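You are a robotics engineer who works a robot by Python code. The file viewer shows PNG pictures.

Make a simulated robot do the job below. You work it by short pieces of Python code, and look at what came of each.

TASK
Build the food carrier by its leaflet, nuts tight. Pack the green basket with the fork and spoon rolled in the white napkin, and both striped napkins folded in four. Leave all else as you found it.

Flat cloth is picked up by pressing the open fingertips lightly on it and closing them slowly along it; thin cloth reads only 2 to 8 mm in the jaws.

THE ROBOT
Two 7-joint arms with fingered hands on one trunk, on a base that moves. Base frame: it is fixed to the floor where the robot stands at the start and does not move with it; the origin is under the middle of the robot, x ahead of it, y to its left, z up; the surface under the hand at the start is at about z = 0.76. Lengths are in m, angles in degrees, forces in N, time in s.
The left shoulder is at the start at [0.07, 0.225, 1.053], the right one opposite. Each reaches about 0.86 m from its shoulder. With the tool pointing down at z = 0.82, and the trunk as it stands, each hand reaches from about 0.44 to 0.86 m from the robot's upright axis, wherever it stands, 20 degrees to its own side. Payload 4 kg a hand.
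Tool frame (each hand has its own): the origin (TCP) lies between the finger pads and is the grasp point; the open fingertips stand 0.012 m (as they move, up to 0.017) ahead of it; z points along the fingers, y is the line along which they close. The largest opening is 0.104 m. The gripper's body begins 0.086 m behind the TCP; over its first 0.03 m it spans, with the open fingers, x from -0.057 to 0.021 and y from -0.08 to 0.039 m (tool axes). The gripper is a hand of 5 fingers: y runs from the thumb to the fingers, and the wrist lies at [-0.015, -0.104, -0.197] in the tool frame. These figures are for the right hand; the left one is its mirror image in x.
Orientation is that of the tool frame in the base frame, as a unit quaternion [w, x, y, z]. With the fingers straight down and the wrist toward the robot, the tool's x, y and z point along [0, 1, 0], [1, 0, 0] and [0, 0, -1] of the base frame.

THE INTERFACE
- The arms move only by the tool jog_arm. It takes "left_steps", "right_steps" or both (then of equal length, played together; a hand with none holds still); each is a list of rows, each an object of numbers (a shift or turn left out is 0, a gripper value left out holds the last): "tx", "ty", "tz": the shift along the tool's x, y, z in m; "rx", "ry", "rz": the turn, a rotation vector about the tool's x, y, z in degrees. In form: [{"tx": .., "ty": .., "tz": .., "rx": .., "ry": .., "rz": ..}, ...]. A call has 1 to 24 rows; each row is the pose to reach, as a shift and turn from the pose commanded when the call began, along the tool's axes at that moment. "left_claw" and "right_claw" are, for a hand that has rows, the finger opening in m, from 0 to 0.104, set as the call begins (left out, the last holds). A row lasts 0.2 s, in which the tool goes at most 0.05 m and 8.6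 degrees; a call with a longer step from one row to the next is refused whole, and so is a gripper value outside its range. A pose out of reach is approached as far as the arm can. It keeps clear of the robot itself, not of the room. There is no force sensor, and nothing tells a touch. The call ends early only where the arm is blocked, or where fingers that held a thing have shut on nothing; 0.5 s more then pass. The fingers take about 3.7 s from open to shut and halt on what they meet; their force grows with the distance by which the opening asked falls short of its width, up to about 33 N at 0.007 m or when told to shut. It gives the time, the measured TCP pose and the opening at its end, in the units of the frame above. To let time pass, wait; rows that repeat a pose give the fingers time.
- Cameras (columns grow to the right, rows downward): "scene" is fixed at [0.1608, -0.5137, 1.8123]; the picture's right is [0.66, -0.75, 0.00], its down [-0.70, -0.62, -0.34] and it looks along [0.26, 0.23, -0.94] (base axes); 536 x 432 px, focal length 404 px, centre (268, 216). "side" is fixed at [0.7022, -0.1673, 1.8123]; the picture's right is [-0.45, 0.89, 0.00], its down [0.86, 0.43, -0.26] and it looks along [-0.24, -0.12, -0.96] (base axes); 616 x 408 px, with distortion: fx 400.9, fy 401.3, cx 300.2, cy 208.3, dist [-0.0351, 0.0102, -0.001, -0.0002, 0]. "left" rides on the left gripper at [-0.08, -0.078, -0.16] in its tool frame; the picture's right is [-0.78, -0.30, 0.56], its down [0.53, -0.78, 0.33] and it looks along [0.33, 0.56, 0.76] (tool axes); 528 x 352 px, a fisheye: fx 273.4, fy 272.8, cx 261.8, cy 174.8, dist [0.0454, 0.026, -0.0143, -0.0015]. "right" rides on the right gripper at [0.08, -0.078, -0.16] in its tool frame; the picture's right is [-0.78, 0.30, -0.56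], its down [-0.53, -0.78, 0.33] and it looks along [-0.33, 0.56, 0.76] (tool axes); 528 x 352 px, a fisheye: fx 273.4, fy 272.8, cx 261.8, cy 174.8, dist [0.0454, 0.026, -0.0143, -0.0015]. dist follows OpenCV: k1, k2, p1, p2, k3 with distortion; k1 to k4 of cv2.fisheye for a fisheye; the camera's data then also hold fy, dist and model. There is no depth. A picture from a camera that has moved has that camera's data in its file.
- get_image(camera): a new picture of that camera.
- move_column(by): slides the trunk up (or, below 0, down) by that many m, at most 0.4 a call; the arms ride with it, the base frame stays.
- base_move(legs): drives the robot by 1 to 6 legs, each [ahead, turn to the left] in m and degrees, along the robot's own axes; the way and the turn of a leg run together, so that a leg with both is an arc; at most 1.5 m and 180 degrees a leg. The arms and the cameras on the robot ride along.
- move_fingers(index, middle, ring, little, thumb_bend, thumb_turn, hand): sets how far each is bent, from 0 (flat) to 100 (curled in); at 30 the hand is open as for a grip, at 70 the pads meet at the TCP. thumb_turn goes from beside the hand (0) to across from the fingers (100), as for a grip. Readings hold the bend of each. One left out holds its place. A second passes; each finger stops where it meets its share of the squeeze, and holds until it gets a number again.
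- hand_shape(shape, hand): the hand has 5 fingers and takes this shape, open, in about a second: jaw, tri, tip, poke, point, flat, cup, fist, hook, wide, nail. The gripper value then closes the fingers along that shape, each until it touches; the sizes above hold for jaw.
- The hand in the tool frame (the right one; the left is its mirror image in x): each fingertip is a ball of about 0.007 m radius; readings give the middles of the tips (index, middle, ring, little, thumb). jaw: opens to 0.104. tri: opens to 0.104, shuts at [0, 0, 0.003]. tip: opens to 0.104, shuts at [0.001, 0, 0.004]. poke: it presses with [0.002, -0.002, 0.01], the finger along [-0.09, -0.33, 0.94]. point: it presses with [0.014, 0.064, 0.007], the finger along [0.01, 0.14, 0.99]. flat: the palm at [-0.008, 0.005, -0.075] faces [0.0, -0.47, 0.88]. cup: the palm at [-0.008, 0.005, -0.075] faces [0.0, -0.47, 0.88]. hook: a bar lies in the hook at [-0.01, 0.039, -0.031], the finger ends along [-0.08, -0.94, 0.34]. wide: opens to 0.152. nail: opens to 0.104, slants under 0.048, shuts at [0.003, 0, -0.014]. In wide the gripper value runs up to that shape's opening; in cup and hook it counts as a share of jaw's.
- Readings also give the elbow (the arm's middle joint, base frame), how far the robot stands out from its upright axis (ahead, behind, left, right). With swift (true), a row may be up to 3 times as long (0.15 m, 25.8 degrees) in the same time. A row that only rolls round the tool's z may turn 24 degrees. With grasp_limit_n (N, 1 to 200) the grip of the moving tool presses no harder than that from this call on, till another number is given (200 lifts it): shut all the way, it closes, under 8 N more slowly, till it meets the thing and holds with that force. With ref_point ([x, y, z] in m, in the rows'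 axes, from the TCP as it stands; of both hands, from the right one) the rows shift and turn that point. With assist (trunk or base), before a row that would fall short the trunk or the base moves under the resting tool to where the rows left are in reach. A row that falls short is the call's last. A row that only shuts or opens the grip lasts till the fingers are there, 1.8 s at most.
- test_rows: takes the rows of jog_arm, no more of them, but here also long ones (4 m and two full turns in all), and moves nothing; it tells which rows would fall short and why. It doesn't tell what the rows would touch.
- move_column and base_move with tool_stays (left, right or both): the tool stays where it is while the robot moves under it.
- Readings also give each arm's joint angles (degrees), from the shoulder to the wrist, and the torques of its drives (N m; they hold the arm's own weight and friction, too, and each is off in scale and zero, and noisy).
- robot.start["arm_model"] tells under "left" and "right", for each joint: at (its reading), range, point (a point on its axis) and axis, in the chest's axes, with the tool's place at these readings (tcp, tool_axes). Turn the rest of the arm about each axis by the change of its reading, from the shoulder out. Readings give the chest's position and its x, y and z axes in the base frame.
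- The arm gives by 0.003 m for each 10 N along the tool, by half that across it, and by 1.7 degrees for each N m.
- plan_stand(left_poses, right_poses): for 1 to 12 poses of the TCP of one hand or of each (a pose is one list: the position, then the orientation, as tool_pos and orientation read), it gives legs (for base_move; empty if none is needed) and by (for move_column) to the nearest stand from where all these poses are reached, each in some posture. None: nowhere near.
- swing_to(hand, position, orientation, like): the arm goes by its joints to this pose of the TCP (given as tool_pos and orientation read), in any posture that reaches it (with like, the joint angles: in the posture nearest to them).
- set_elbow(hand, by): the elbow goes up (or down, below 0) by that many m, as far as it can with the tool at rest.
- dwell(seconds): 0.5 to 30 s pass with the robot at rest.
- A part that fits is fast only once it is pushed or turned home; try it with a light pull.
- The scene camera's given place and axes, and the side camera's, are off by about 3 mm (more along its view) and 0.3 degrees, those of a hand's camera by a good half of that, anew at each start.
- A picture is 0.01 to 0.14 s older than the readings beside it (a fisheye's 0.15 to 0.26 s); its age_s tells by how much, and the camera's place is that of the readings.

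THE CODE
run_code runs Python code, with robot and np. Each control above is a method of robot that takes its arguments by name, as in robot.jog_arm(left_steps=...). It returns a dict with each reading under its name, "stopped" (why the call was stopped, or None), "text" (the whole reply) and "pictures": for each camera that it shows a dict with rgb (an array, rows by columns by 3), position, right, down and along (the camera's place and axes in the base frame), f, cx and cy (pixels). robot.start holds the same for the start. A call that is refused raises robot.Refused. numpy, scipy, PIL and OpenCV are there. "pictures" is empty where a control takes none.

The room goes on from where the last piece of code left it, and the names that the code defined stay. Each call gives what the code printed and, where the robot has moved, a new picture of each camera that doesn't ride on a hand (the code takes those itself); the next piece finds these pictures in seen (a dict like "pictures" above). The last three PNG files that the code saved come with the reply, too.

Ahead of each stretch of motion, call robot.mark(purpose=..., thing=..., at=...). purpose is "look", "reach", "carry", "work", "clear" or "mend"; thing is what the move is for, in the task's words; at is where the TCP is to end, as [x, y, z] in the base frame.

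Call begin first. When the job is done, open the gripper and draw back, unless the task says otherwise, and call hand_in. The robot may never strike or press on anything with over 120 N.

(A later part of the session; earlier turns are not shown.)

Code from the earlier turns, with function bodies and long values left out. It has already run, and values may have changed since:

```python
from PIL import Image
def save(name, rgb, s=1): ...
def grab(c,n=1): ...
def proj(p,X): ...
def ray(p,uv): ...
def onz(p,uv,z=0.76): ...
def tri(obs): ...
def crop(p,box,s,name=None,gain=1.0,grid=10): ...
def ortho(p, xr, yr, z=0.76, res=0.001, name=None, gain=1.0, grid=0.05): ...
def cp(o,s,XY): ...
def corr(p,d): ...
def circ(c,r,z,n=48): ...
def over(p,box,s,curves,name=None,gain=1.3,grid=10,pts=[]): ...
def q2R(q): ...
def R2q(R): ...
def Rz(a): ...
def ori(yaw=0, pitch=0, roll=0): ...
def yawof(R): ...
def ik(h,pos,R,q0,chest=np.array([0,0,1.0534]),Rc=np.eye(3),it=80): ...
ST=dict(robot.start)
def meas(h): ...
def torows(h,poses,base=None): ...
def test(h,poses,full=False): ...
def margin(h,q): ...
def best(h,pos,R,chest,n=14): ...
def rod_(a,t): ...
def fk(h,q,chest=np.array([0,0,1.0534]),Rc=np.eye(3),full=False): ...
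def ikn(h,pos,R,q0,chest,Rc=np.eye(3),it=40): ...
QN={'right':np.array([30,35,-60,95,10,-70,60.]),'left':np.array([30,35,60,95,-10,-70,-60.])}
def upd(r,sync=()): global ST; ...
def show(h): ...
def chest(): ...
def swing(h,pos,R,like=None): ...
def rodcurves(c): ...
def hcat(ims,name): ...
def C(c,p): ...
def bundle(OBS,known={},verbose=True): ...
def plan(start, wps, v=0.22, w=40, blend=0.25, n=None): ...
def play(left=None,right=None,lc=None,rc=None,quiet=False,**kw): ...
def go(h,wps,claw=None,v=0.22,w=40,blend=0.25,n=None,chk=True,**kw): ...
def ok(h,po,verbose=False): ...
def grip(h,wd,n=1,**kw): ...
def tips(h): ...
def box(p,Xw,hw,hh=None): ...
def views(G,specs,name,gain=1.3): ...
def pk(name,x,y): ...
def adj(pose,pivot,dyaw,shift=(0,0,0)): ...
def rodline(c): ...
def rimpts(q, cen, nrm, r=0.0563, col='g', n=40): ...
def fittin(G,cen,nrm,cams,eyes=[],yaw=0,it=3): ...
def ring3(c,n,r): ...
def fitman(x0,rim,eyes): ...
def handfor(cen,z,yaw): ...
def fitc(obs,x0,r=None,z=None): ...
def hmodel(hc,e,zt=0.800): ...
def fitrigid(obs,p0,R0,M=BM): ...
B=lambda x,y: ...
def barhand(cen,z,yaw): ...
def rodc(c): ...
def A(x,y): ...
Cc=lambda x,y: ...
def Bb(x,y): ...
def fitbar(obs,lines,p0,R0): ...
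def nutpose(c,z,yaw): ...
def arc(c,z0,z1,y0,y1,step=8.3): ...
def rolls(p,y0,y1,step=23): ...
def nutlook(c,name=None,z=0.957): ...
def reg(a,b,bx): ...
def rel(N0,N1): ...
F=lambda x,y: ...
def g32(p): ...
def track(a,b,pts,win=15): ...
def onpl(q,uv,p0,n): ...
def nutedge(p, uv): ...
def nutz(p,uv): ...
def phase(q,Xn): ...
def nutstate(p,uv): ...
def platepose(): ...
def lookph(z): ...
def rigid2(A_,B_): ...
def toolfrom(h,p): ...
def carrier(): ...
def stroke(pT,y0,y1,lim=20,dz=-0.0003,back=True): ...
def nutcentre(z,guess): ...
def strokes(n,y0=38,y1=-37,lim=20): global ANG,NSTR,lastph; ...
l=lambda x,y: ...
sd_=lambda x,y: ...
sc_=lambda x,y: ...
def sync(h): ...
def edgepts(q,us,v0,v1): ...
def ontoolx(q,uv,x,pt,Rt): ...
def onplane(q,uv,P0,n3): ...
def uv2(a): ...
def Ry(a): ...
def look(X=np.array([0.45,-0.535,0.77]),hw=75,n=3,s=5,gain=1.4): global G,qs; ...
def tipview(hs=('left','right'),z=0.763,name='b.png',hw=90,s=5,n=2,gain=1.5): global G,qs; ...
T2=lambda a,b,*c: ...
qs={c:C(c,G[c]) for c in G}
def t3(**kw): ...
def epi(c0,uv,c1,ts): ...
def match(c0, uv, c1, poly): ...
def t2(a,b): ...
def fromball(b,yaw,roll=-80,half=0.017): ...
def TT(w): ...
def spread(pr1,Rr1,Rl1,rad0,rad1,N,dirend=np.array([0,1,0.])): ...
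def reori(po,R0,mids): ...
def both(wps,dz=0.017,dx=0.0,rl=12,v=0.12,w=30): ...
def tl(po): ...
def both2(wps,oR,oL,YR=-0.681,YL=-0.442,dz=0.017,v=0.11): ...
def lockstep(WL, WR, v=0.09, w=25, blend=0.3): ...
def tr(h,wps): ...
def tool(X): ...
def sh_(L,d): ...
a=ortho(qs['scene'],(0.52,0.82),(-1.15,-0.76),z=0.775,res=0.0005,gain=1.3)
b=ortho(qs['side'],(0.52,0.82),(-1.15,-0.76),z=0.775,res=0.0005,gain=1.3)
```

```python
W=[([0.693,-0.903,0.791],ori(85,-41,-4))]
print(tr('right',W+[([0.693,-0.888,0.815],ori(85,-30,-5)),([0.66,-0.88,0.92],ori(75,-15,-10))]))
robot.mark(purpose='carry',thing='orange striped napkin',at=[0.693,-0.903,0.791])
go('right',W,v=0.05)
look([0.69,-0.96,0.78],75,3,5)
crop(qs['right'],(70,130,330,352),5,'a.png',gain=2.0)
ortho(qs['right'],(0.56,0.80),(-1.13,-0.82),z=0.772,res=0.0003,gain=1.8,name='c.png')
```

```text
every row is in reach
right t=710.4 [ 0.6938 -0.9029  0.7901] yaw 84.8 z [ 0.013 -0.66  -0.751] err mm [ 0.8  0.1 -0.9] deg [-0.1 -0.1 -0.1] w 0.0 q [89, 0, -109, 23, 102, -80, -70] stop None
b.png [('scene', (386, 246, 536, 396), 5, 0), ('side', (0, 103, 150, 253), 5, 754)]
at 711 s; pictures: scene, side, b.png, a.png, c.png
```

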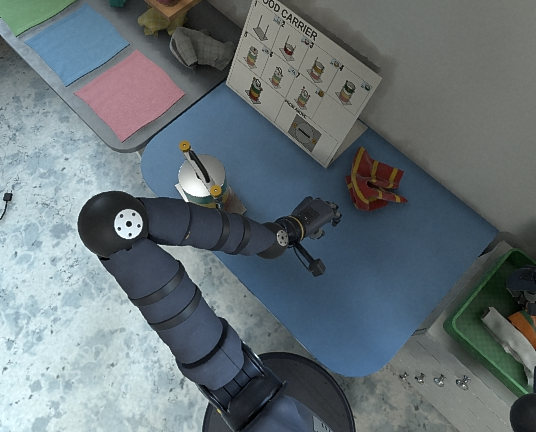

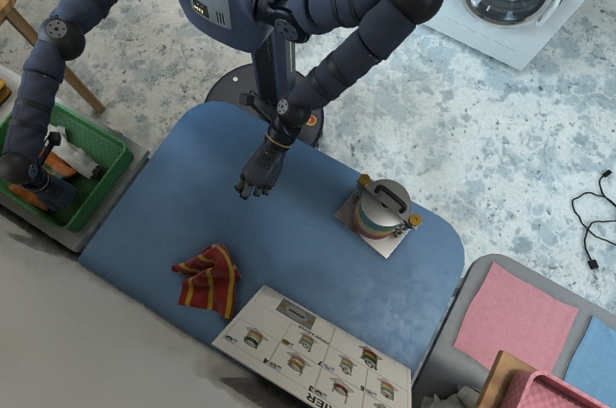

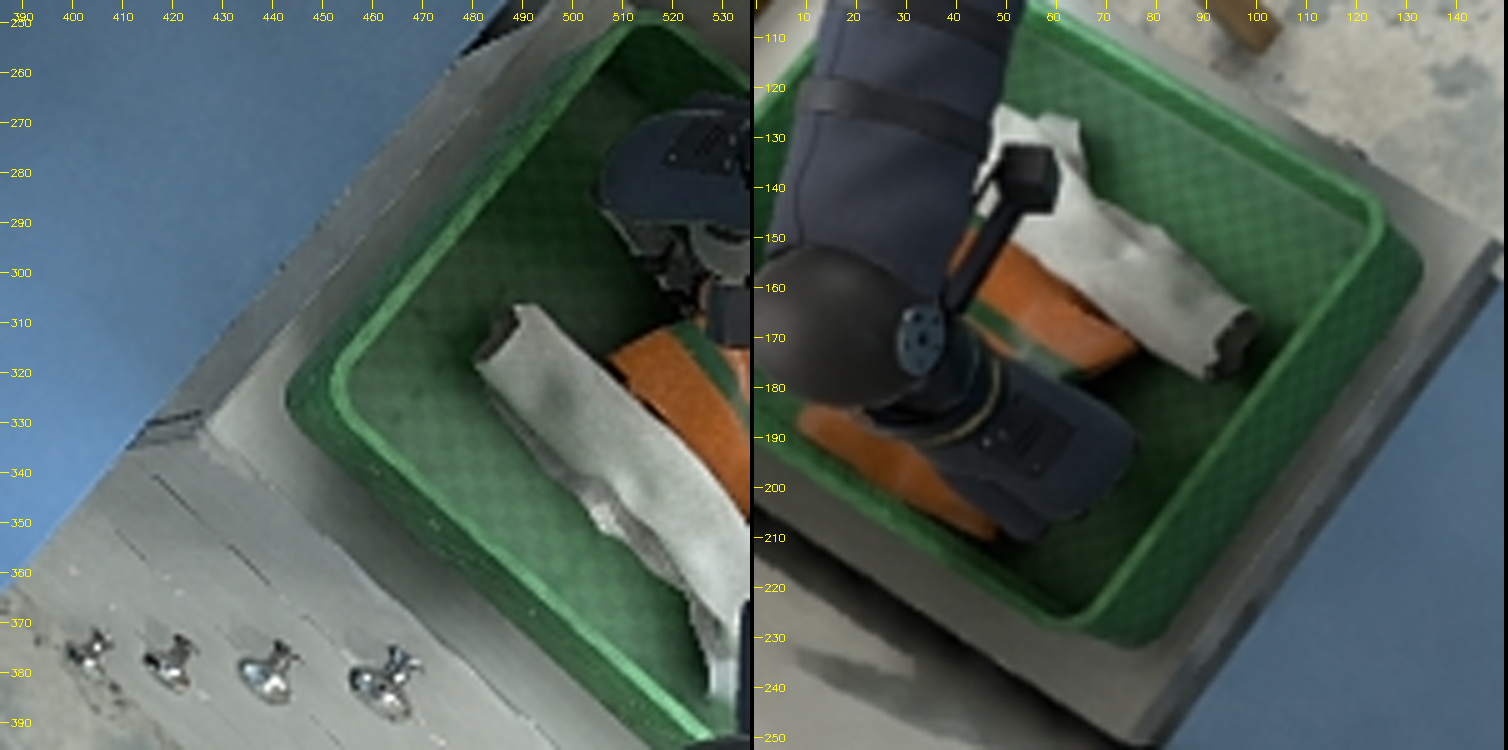

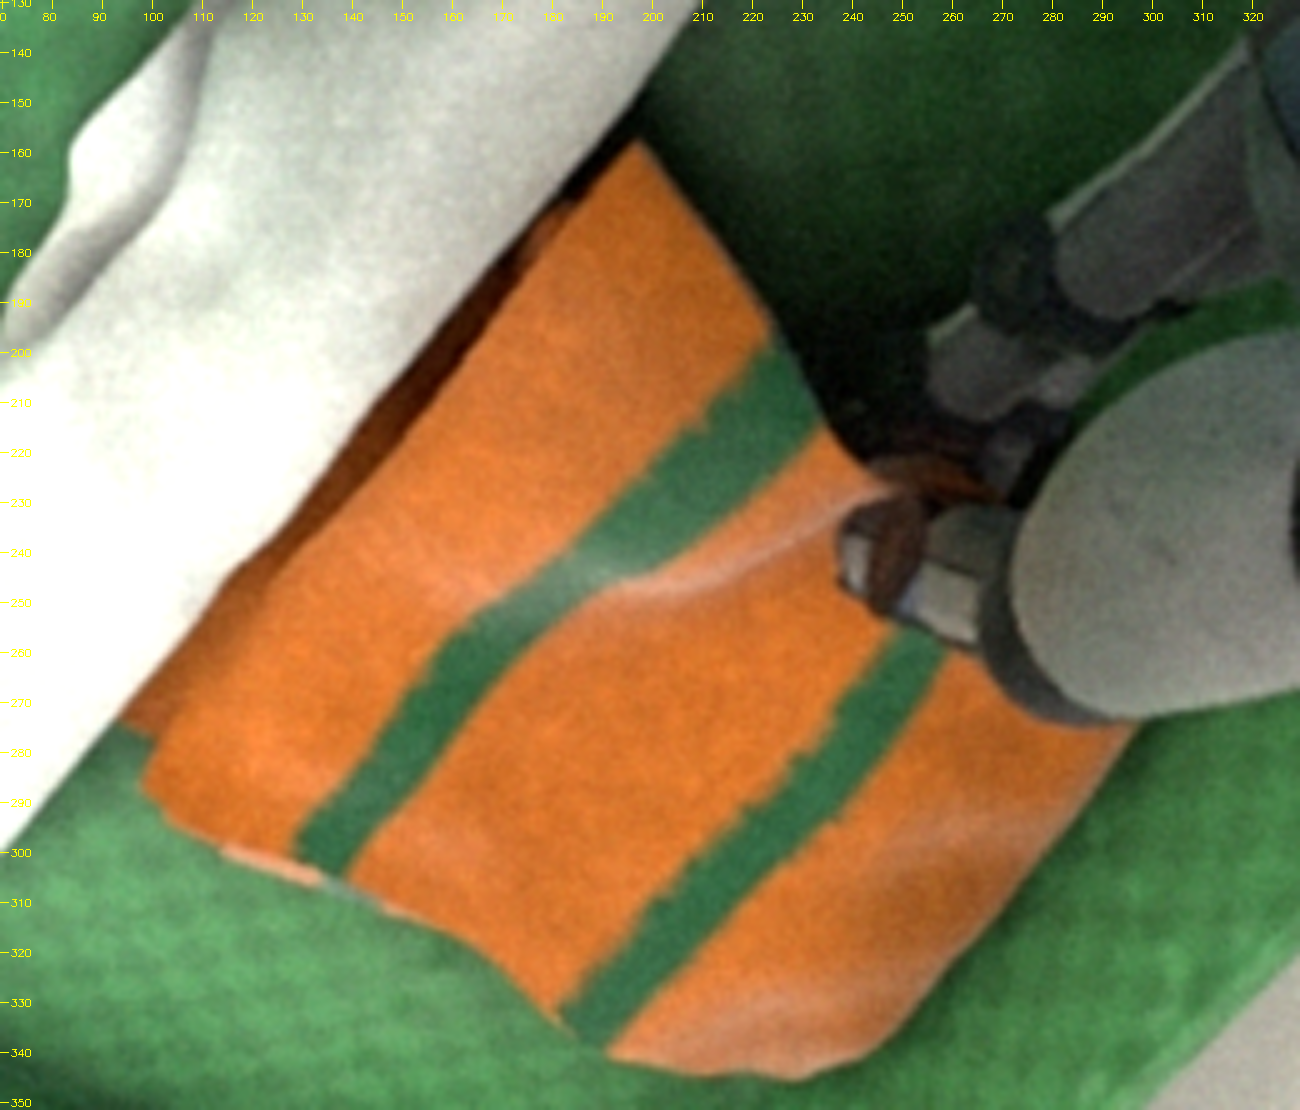

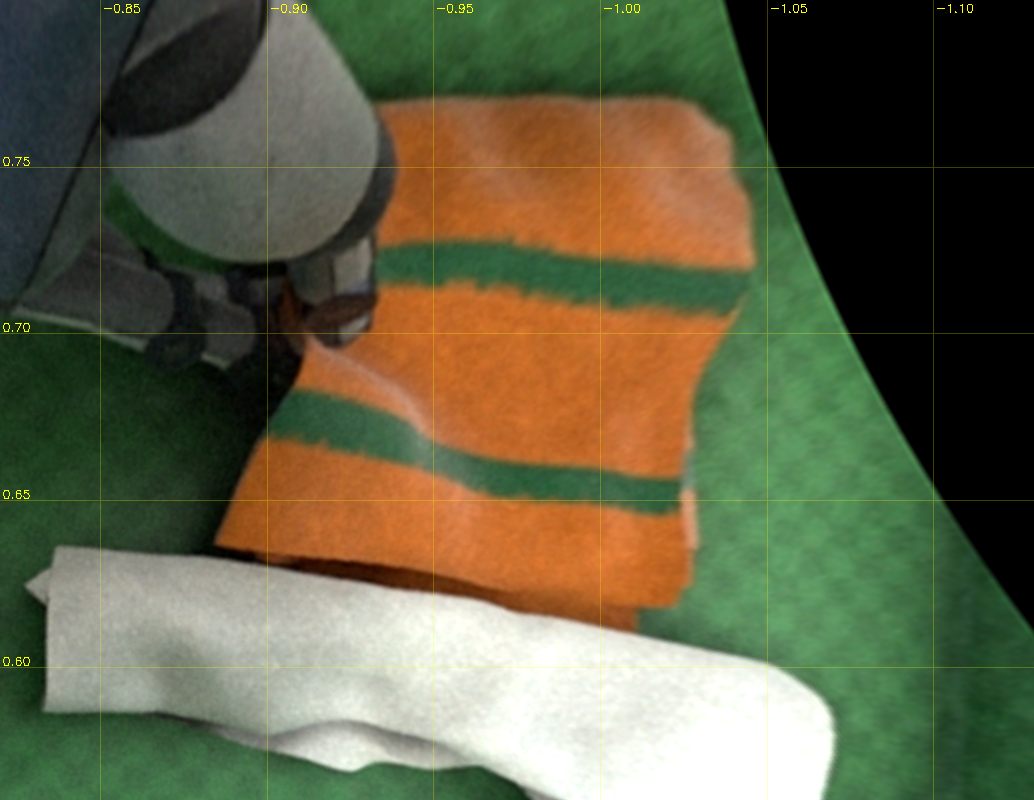

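```python
robot.mark(purpose='clear',thing='orange striped napkin',at=[0.66,-0.88,0.92])
grip('right',0.024,1)
go('right',[([0.693,-0.885,0.812],ori(85,-33,-5),0.04),([0.685,-0.875,0.85],ori(83,-24,-7),0.08),([0.65,-0.87,0.92],ori(75,-15,-10))],v=0.15)
look([0.69,-0.96,0.78],75,3,5)
ortho(qs['right'],(0.54,0.80),(-1.13,-0.80),z=0.772,res=0.0003,gain=1.6,name='c.png')
```

```text
right t=711.8 [ 0.6939 -0.9031  0.7902] yaw 84.8 z [ 0.013 -0.66  -0.751] err mm [ 0.9 -0.1 -0.8] deg [-0.1 -0.1 -0.1] w 0.0242 q [89, 0, -109, 23, 102, -80, -70] stop None
right t=714.2 [ 0.6509 -0.8703  0.9192] yaw 75.0 z [ 0.101 -0.289 -0.952] err mm [ 0.9 -0.3 -0.8] deg [ 0.2  0.1 -0. ] w 0.0237 q [104, 27, -101, 67, 112, -69, -47] stop None
b.png [('scene', (386, 246, 536, 396), 5, 0), ('side', (0, 103, 150, 253), 5, 754)]
at 714 s; pictures: scene, side, a.png, b.png, c.png
```

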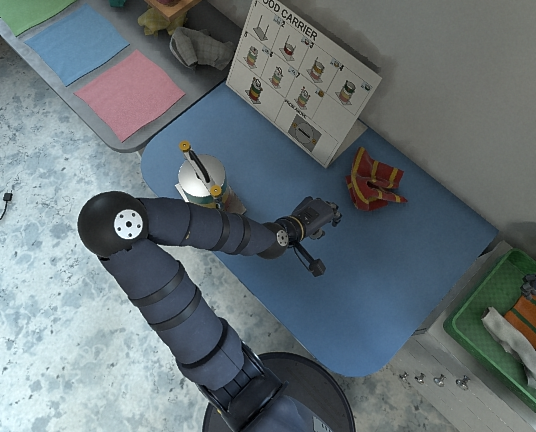

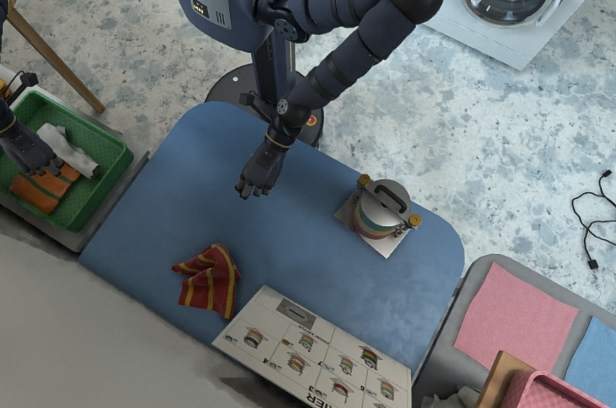

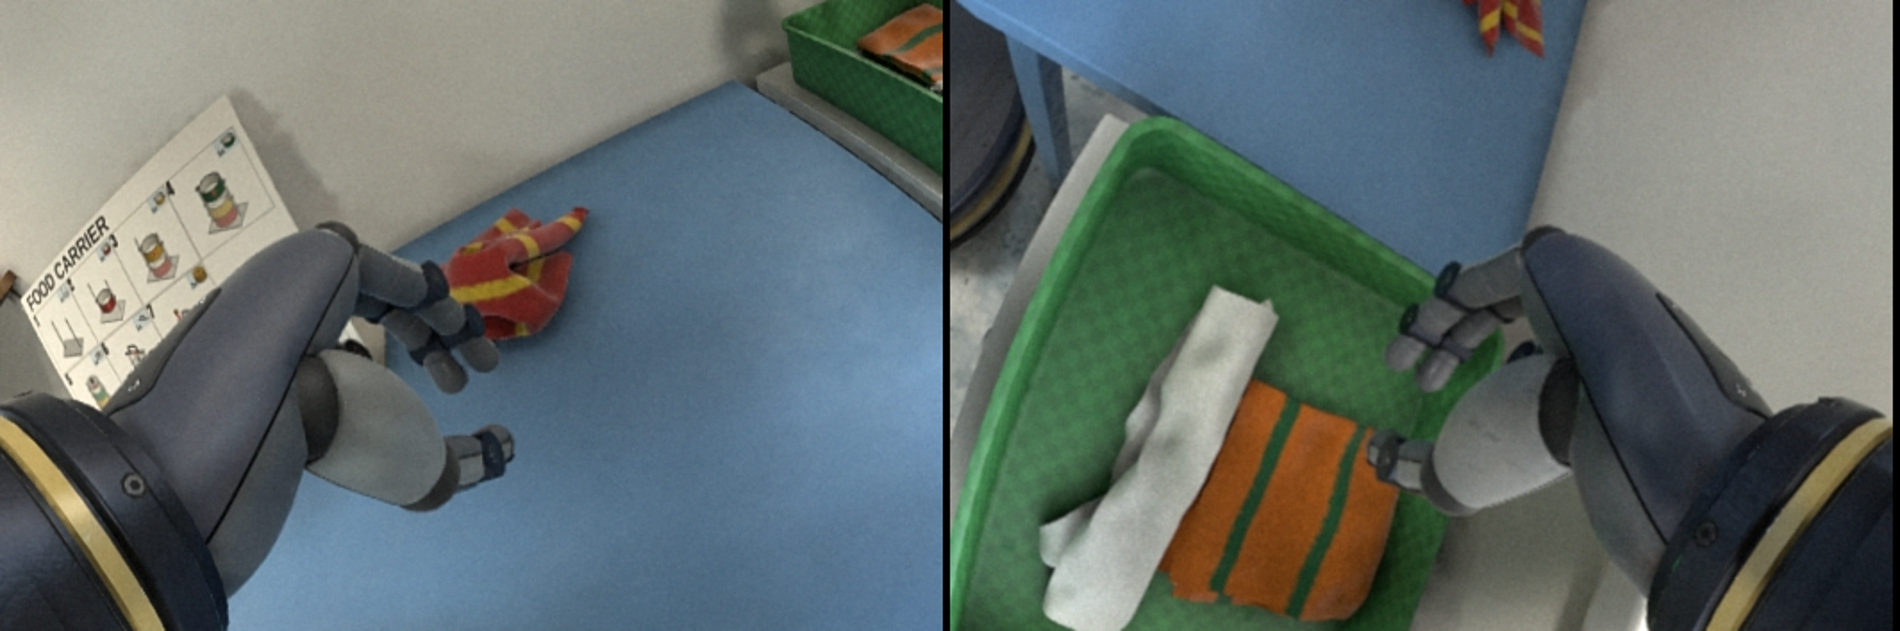

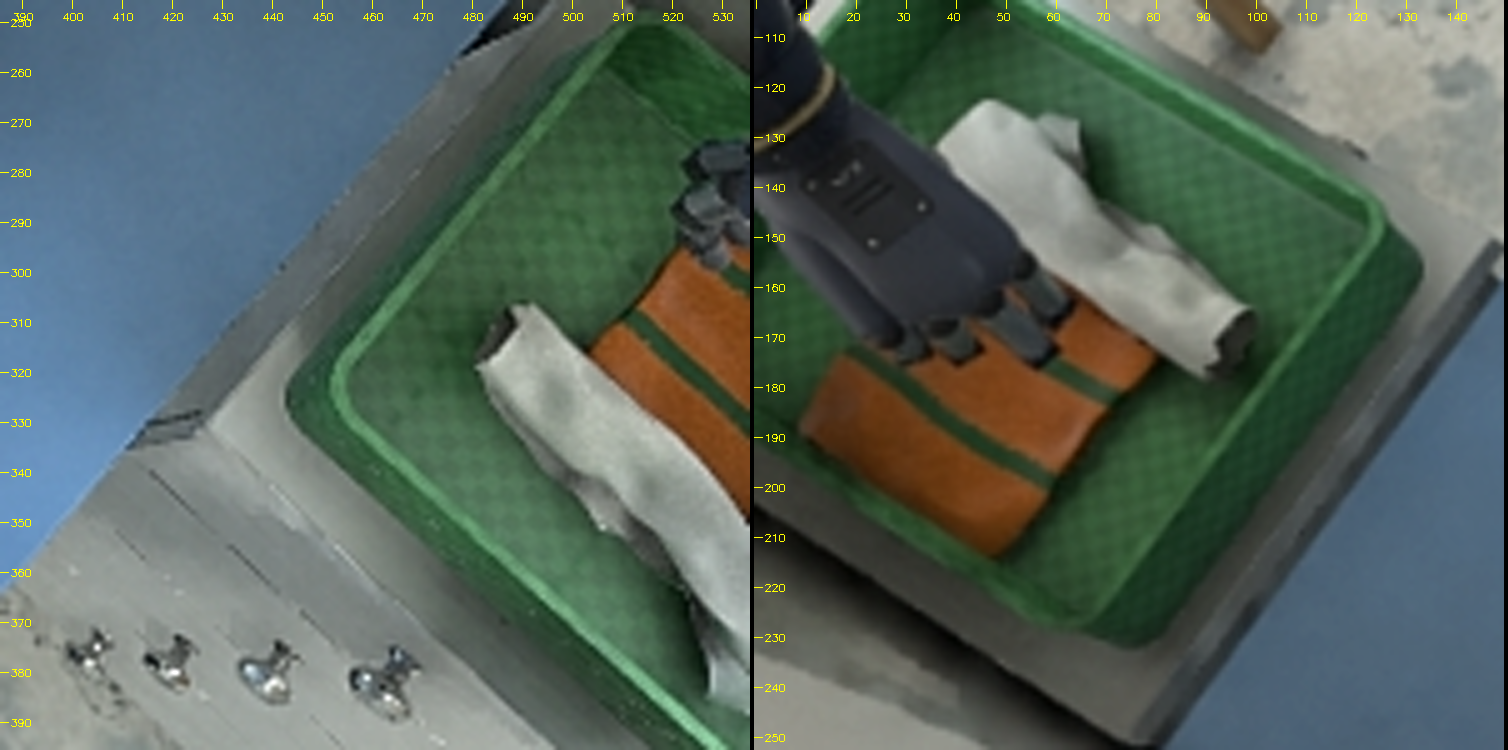

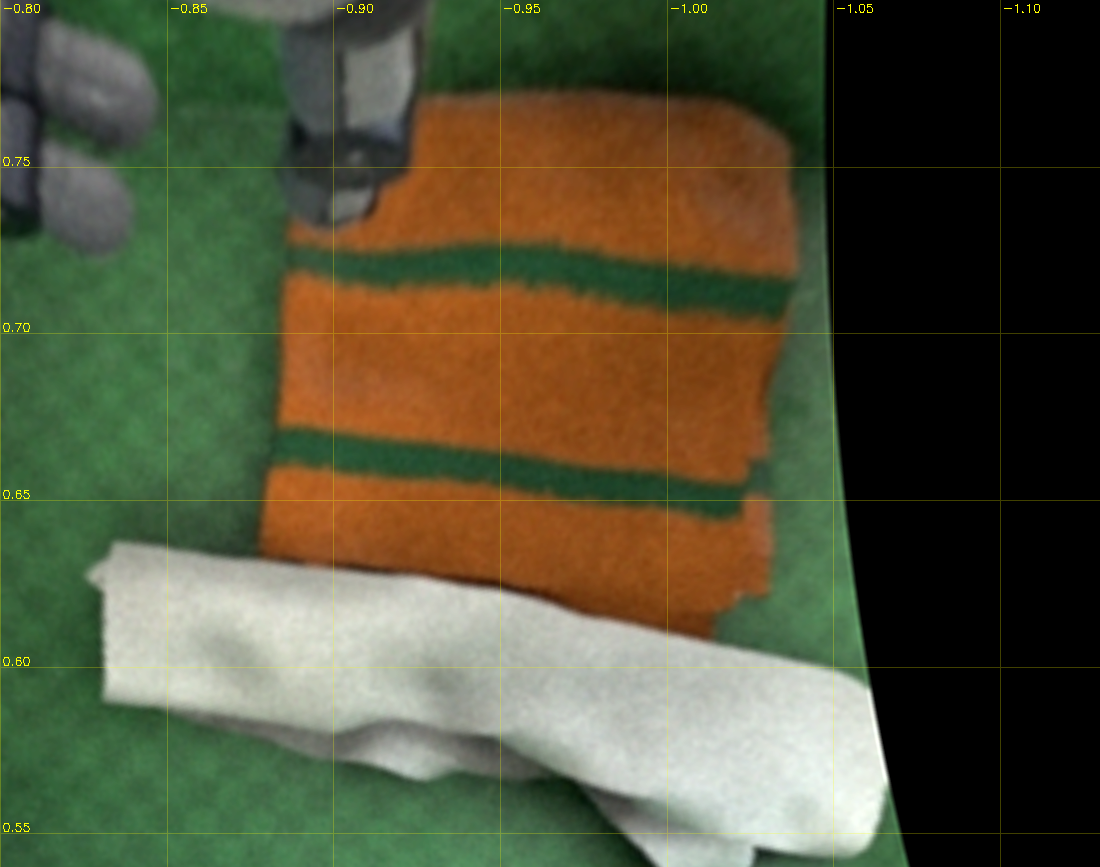

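```python
G={c:grab(c,5) for c in ['right','left','side','scene']}; qs={c:C(c,G[c]) for c in G}
a=ortho(qs['scene'],(0.60,0.85),(-0.56,-0.29),z=0.785,res=0.0003,gain=1.9)
b=ortho(qs['side'],(0.60,0.85),(-0.56,-0.29),z=0.785,res=0.0003,gain=1.9)
hcat([a,b],'a.png')
crop(qs['left'],(225,100,345,205),10,'b.png',gain=2.2)
print({k:ST[k] for k in ST if 'base' in k or 'chest' in k or 'elbow' in k})
```

```text
{'left_elbow': [0.158, -0.227, 1.275], 'right_elbow': [0.352, -1.073, 1.127], 'chest position': [0.0183, -0.6877, 1.0561], 'chest axes': [[0.9965, -0.0835, -0.0003], [0.0835, 0.9965, 0.0], [0.0003, 0.0, 1.0]]}
at 714 s; pictures: a.png, b.png
```

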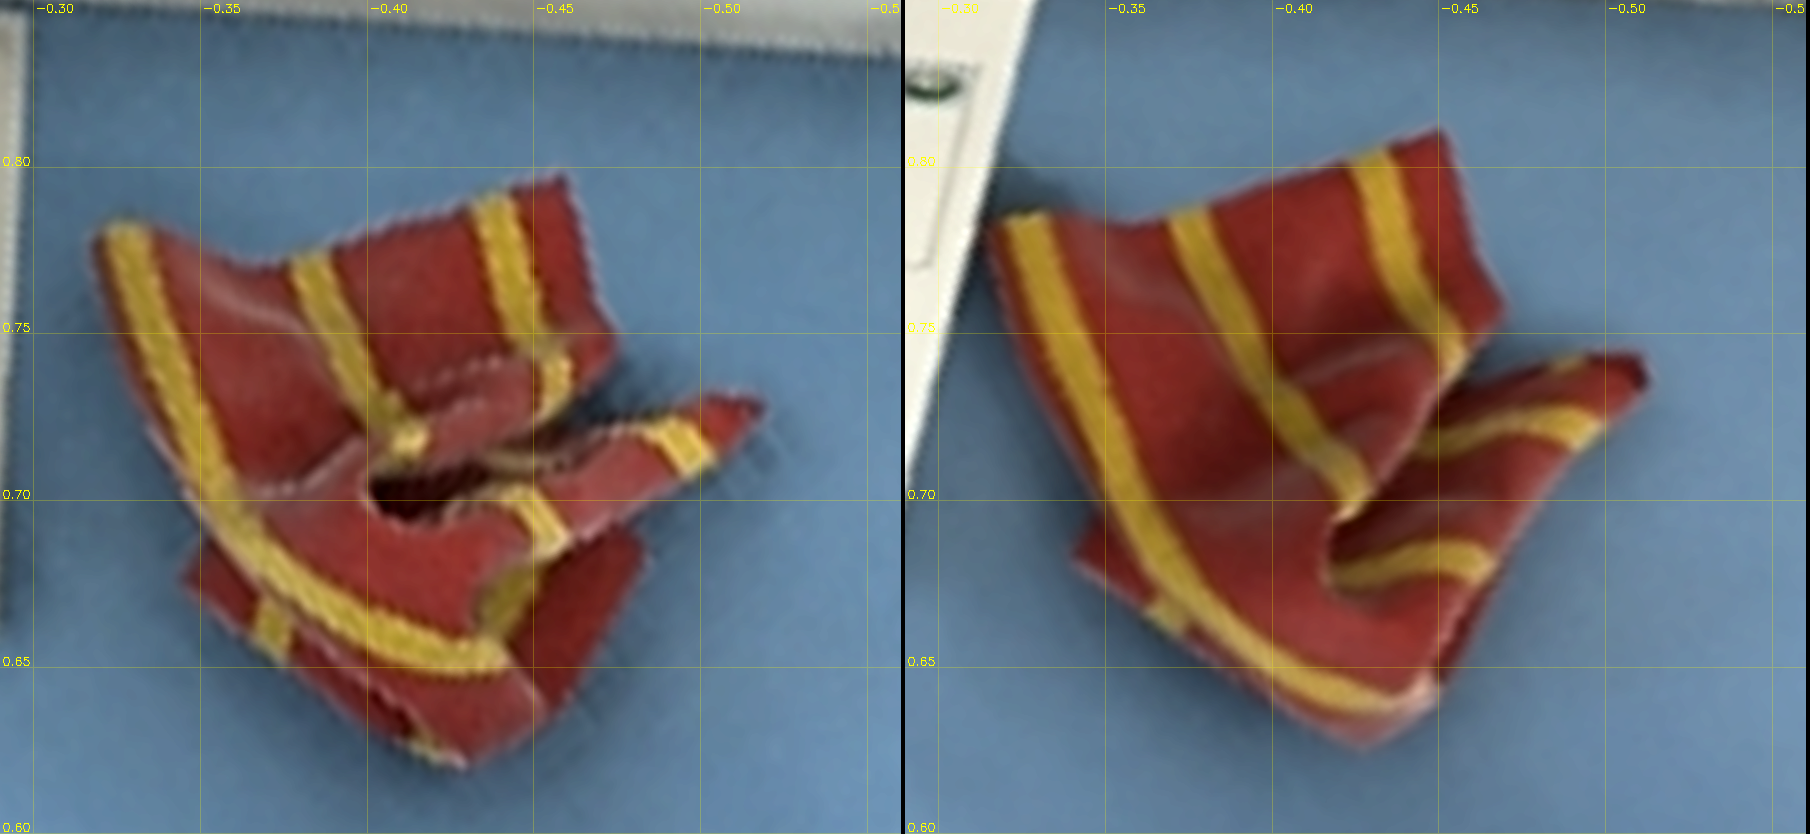

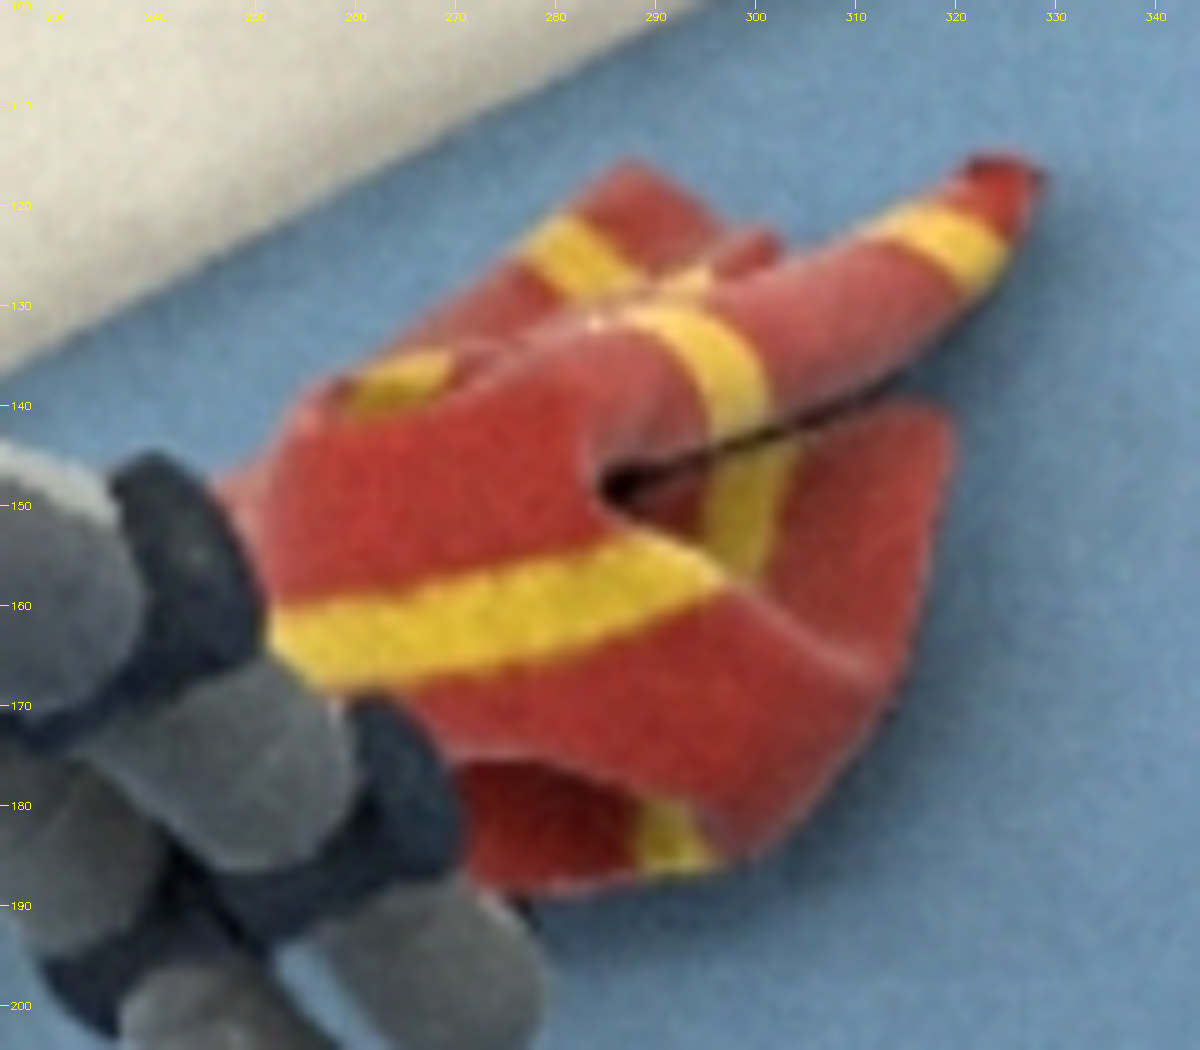

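```python
print(QN)
print([(j['range']) for j in robot.start['arm_model']['left']['joints']] if 'joints' in robot.start['arm_model']['left'] else robot.start['arm_model']['left'])
print(tr('left',[([0.70,-0.49,0.88],ori(31,5,0)),([0.729,-0.4995,0.773],ori(31,0,0)),([0.70,-0.48,0.9],ori(25,0,-20)),([0.52,-0.55,1.17],ori(0,0,-70))]))
```

```text
{'right': array([ 30.,  35., -60.,  95.,  10., -70.,  60.]), 'left': array([ 30.,  35., -60.,  95.,  10., -70.,  60.])}
{'at': [116.7, 0.1, -83.05, 76.27, -101.65, 94.32, -104.94], 'range': [[-66.0, 170.0], [-23.0, 147.0], [-147.0, 147.0], [2.0, 144.0], [-164.0, 164.0], [-115.0, 115.0], [-172.0, 172.0]], 'point': [[0.0699, 0.1552, 0.0], [0.0699, 0.2252, 0.0], [0.1583, 0.2254, 0.0445], [0.3636, 0.206, 0.1505], [0.3972, 0.1151, 0.1798], [0.4311, -0.088, 0.2246], [0.4641, -0.0879, 0.1807]], 'axis': [[0.0, -1.0, 0.0002], [-0.4494, 0.0002, 0.8933], [-0.8933, -0.0019, -0.4494], [0.4463, -0.1211, -0.8867], [-0.1608, 0.9638, -0.2126], [0.772, 0.2571, 0.5813], [-0.601, -0.0022, 0.7992]], 'slides': [False, False, False, False, False, False, False], 'tcp': [0.5353, -0.1025, 0.0272], 'tool_axes': [[-0.0007, 1.0, 0.0022], [1.0, 0.0007, -0.001], [-0.001, 0.0022, -1.0]]}
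every row is in reach
at 714 s; pictures: scene, side
```

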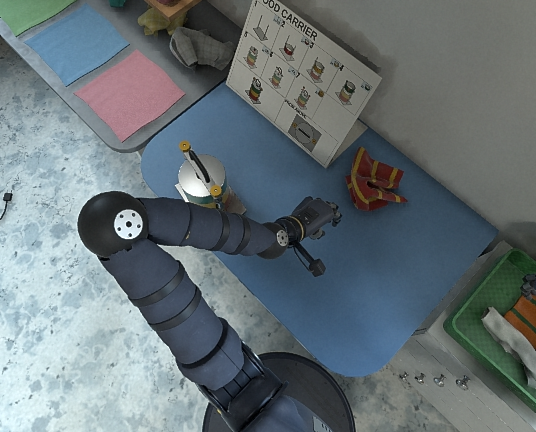

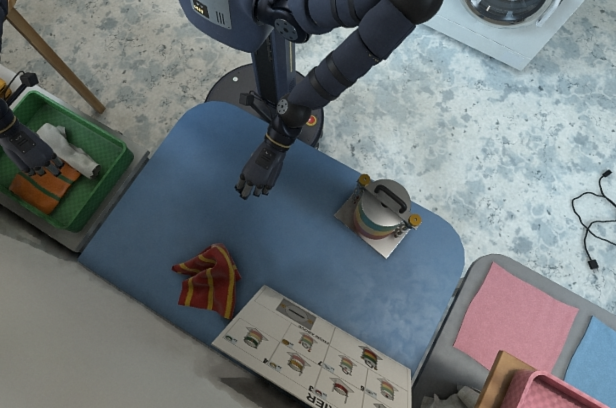

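```python
print([k for k in ST])
q0=np.array(ST['left_joint_angles'] if 'left_joint_angles' in ST else ST[[k for k in ST if 'left' in k and 'joint' in k][0]],float)
for pos,R in [([0.69,-0.51,0.88],ori(31,8,0))]:
    q1,e=ikn('left',pos,R,QN['left'],*chest()); print(np.round(q1),e)
    for t in np.linspace(0,1,11):
        p,Rt,pts,_=fk('left',q0+(q1-q0)*t,*chest(),full=True)
        print(round(t,1),np.round(p,3),'cam',np.round(p+Rt@[-0.08,-0.078,-0.16],3),'elbow',np.round(pts[3],3),'z',np.round(Rt[:,2],2))
crop(qs['side'],(160,235,250,325),9,'s1.png',gain=1.8); crop(qs['scene'],(335,138,425,228),9,'s2.png',gain=1.8)
hcat([np.array(Image.open('s1.png')),np.array(Image.open('s2.png'))],'a.png')
```

```text
['stopped', 'text', 'clock', 'left_tool_pos', 'left_orientation', 'left_width', 'left_shape', 'left_bend', 'left_fingertips', 'left_joint angles', 'left_joint torques', 'left_elbow', 'right_tool_pos', 'right_orientation', 'right_width', 'right_shape', 'right_bend', 'right_fingertips', 'right_joint angles', 'right_joint torques', 'right_elbow', 'trunk travel left (down, up)', 'robot x, y, heading', 'stands out', 'chest position', 'chest axes', 'pictures', 'arm_model', "right joints allow a turn about the tool's z of", "left joints allow a turn about the tool's z of", 'stopped in row 17 (left hand)', 'stopped in row 9 (left hand)', 'left hand out of reach, approached as far as the arm can', 'taken']
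[ 88.  37. -86.  92.  44. -92.  89.] 4.577566798522237e-16
0.0 [ 0.484 -0.413  0.9  ] cam [ 0.364 -0.464  1.046] elbow [ 0.158 -0.226  1.275] z [ 0.25 -0.17 -0.95]
0.1 [ 0.522 -0.353  0.922] cam [ 0.396 -0.422  1.055] elbow [ 0.13  -0.19   1.231] z [ 0.41 -0.16 -0.9 ]
0.2 [ 0.545 -0.302  0.923] cam [ 0.426 -0.384  1.053] elbow [ 0.117 -0.163  1.18 ] z [ 0.51 -0.14 -0.85]
0.3 [ 0.564 -0.268  0.907] cam [ 0.455 -0.358  1.042] elbow [ 0.12  -0.146  1.125] z [ 0.54 -0.12 -0.83]
0.4 [ 0.583 -0.259  0.88 ] cam [ 0.488 -0.349  1.024] elbow [ 0.139 -0.141  1.074] z [ 0.53 -0.13 -0.84]
0.5 [ 0.605 -0.274  0.851] cam [ 0.524 -0.36   1.006] elbow [ 0.172 -0.146  1.032] z [ 0.48 -0.15 -0.86]
0.6 [ 0.629 -0.309  0.829] cam [ 0.562 -0.391  0.993] elbow [ 0.216 -0.162  1.003] z [ 0.41 -0.18 -0.9 ]
0.7 [ 0.652 -0.358  0.82 ] cam [ 0.596 -0.439  0.988] elbow [ 0.266 -0.187  0.989] z [ 0.32 -0.18 -0.93]
0.8 [ 0.671 -0.412  0.826] cam [ 0.623 -0.499  0.994] elbow [ 0.316 -0.221  0.993] z [ 0.24 -0.15 -0.96]
0.9 [ 0.684 -0.465  0.846] cam [ 0.64  -0.565  1.008] elbow [ 0.361 -0.262  1.014] z [ 0.16 -0.06 -0.98]
1.0 [ 0.69 -0.51  0.88] cam [ 0.646 -0.63   1.028] elbow [ 0.395 -0.308  1.048] z [ 0.12  0.07 -0.99]
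at 714 s; pictures: s1.png, s2.png, a.png
```

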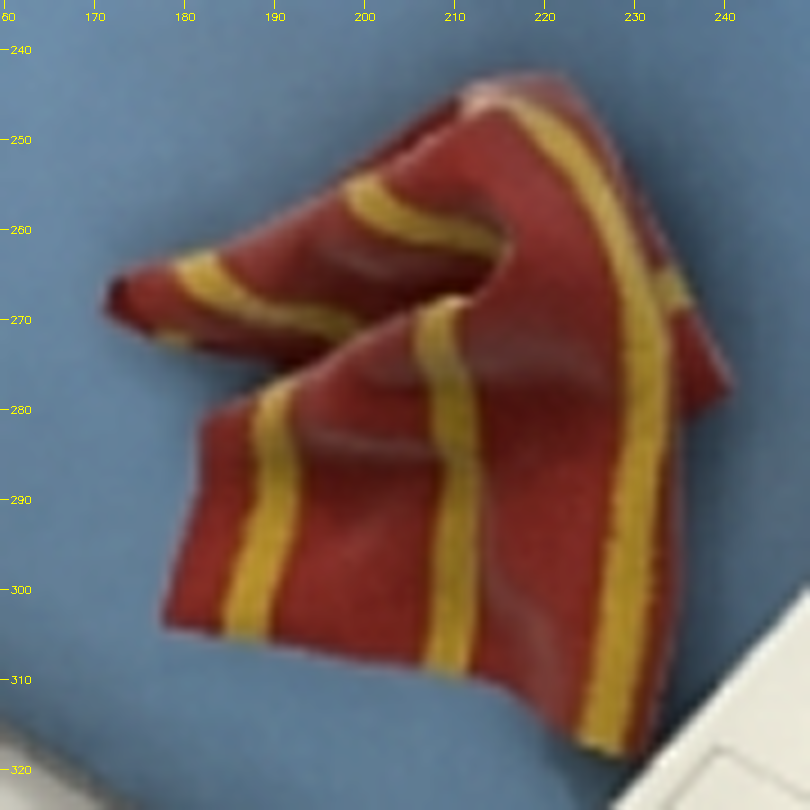

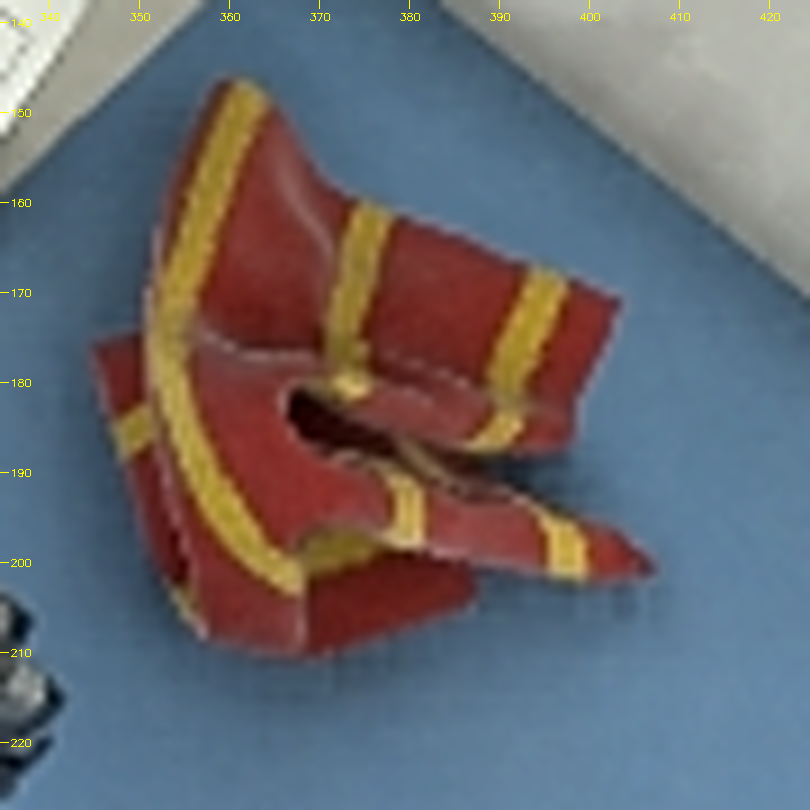

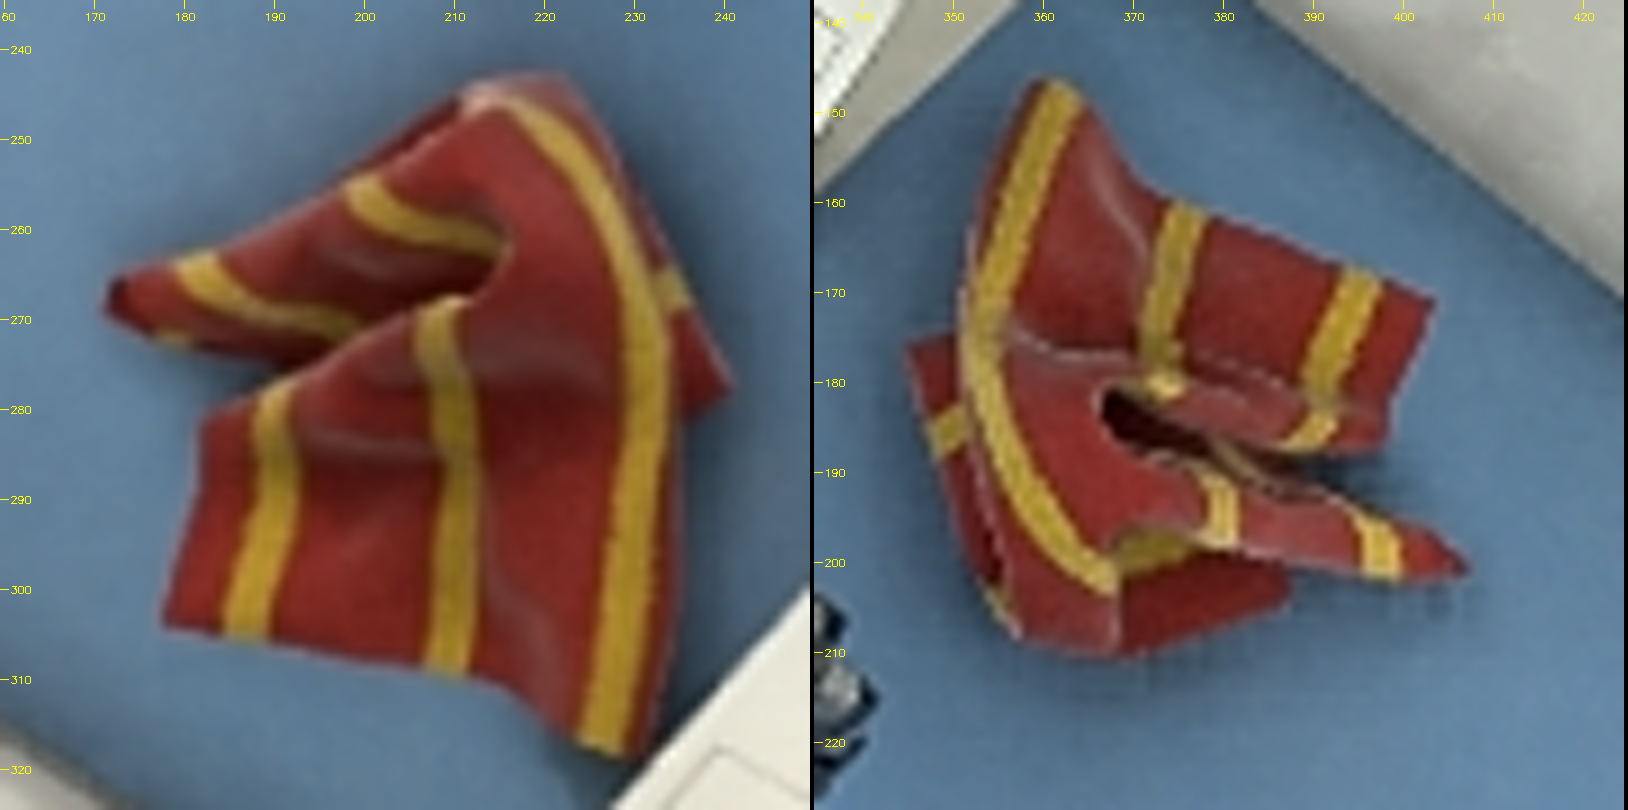

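```python
print('A',t3(side=(177.5,304),scene=(403.5,171),left=(287.5,115.3)))
print('ridge end',t3(side=(182,281),scene=(398,187),left=(301,122.5)))
print('s1 at edge',t3(side=(186.7,305.2),scene=(395.3,168),left=(279,123)))
print('s2 at edge',t3(side=(209,309.5),scene=(376,160.5)))
print('B',t3(side=(171,268.5),scene=(407.5,201),left=(328.5,117.5)))
for uv in [(420,180.5),(384,138)]: print('table edge',np.round(onz(qs['scene'],uv,0.761),3))
for yaw,pi,ro in [(61,0,-20),(61,0,-15),(50,0,-15),(-29,15,0)]:
    W=[([0.74,-0.44,0.88],ori(yaw*0.8,pi+5,ro)),([0.792,-0.447,0.772],ori(yaw,pi,ro))]
    print(yaw,pi,ro,tr('left',W))
    print('    ',tr('left',W+[([0.74,-0.45,0.92],ori(yaw*0.6,5,-30)),([0.56,-0.52,1.17],ori(0,0,-60))]))
W=[([0.56,-0.52,1.17],ori(0,0,-60)),([0.48,-0.442,1.065],ori(0,4,-15)),([0.53,-0.442,1.0],ori(0,4,-15)),([0.658,-0.442,0.885],ori(0,4,-15)),([0.595,-0.442,0.86],ori(0,15,-15)),([0.52,-0.442,0.78],ori(0,30,-15)),([0.48,-0.442,0.785],ori(0,30,-15))]
print(tr('left',W))
```

```text
A ([0.814, -0.459, 0.757], [0.06, 0.41, 0.65])
ridge end ([0.757, -0.475, 0.766], [0.17, 0.17, 0.21])
s1 at edge ([0.806, -0.436, 0.757], [0.17, 0.76, 1.21])
s2 at edge ([0.789, -0.378, 0.759], [0.24, 0.21])
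B ([0.743, -0.52, 0.758], [0.06, 0.18, 0.22])
table edge [ 0.818 -0.511  0.761]
table edge [ 0.864 -0.352  0.761]
61 0 -20 every row is in reach
     every row is in reach
61 0 -15 every row is in reach
     every row is in reach
50 0 -15 every row is in reach
     every row is in reach
-29 15 0 every row is in reach
     every row is in reach
every row is in reach
at 714 s; pictures: scene, side
```

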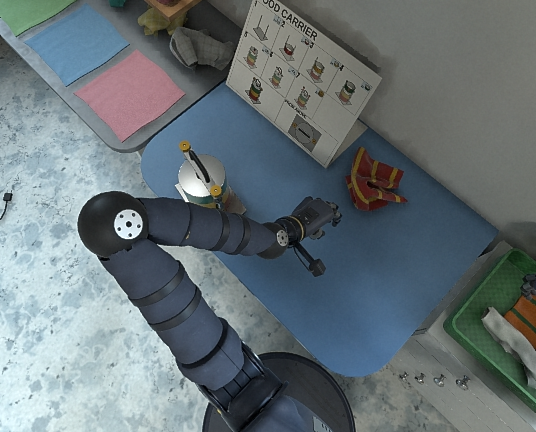

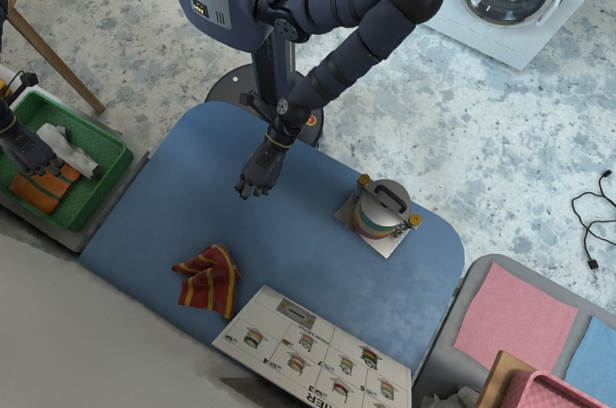

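```python
for uv in [(345,78),(223,136),(300,98.5)]: print('table edge',np.round(onz(qs['left'],uv,0.761),3))
RA=ori(55,2,-6)
W=[([0.70,-0.44,0.885],ori(40,6,-8)),([0.785,-0.447,0.812],RA,0.1)]
print(tr('left',W+[([0.793,-0.449,0.77],RA)]))
if 'every' in tr('left',W+[([0.793,-0.449,0.77],RA)]):
    robot.mark(purpose='reach',thing='red striped napkin',at=[0.793,-0.449,0.771])
    go('left',W,claw=0.03,v=0.18)
    tipview(('left',),hw=110,s=6,n=3,gain=1.8)
    Image.fromarray(np.clip(G['left']['rgb']*1.5,0,255).astype(np.uint8)).resize((1056,704)).save('a.png')
    print(np.round(tips('left'),4),ST['left_elbow'])
```

```text
table edge [ 0.827 -0.596  0.761]
table edge [ 0.865 -0.318  0.761]
table edge [ 0.84  -0.498  0.761]
every row is in reach
left t=719.0 [ 0.7858 -0.4472  0.8114] yaw 55.0 z [ 0.102 -0.03  -0.994] err mm [ 0.8 -0.2 -0.6] deg [0.1 0.2 0. ] w 0.0294 q [68, 20, -48, 53, 15, -89, 79] stop None
b.png [('left', (155, 112, 375, 332), 6, 0)]
[[ 0.8062 -0.4342  0.8097]
 [ 0.7915 -0.424   0.8071]
 [ 0.7557 -0.4365  0.8645]
 [ 0.7449 -0.4306  0.8687]
 [ 0.7726 -0.4658  0.8081]] [0.412, -0.398, 0.951]
at 719 s; pictures: scene, side, b.png, a.png
```

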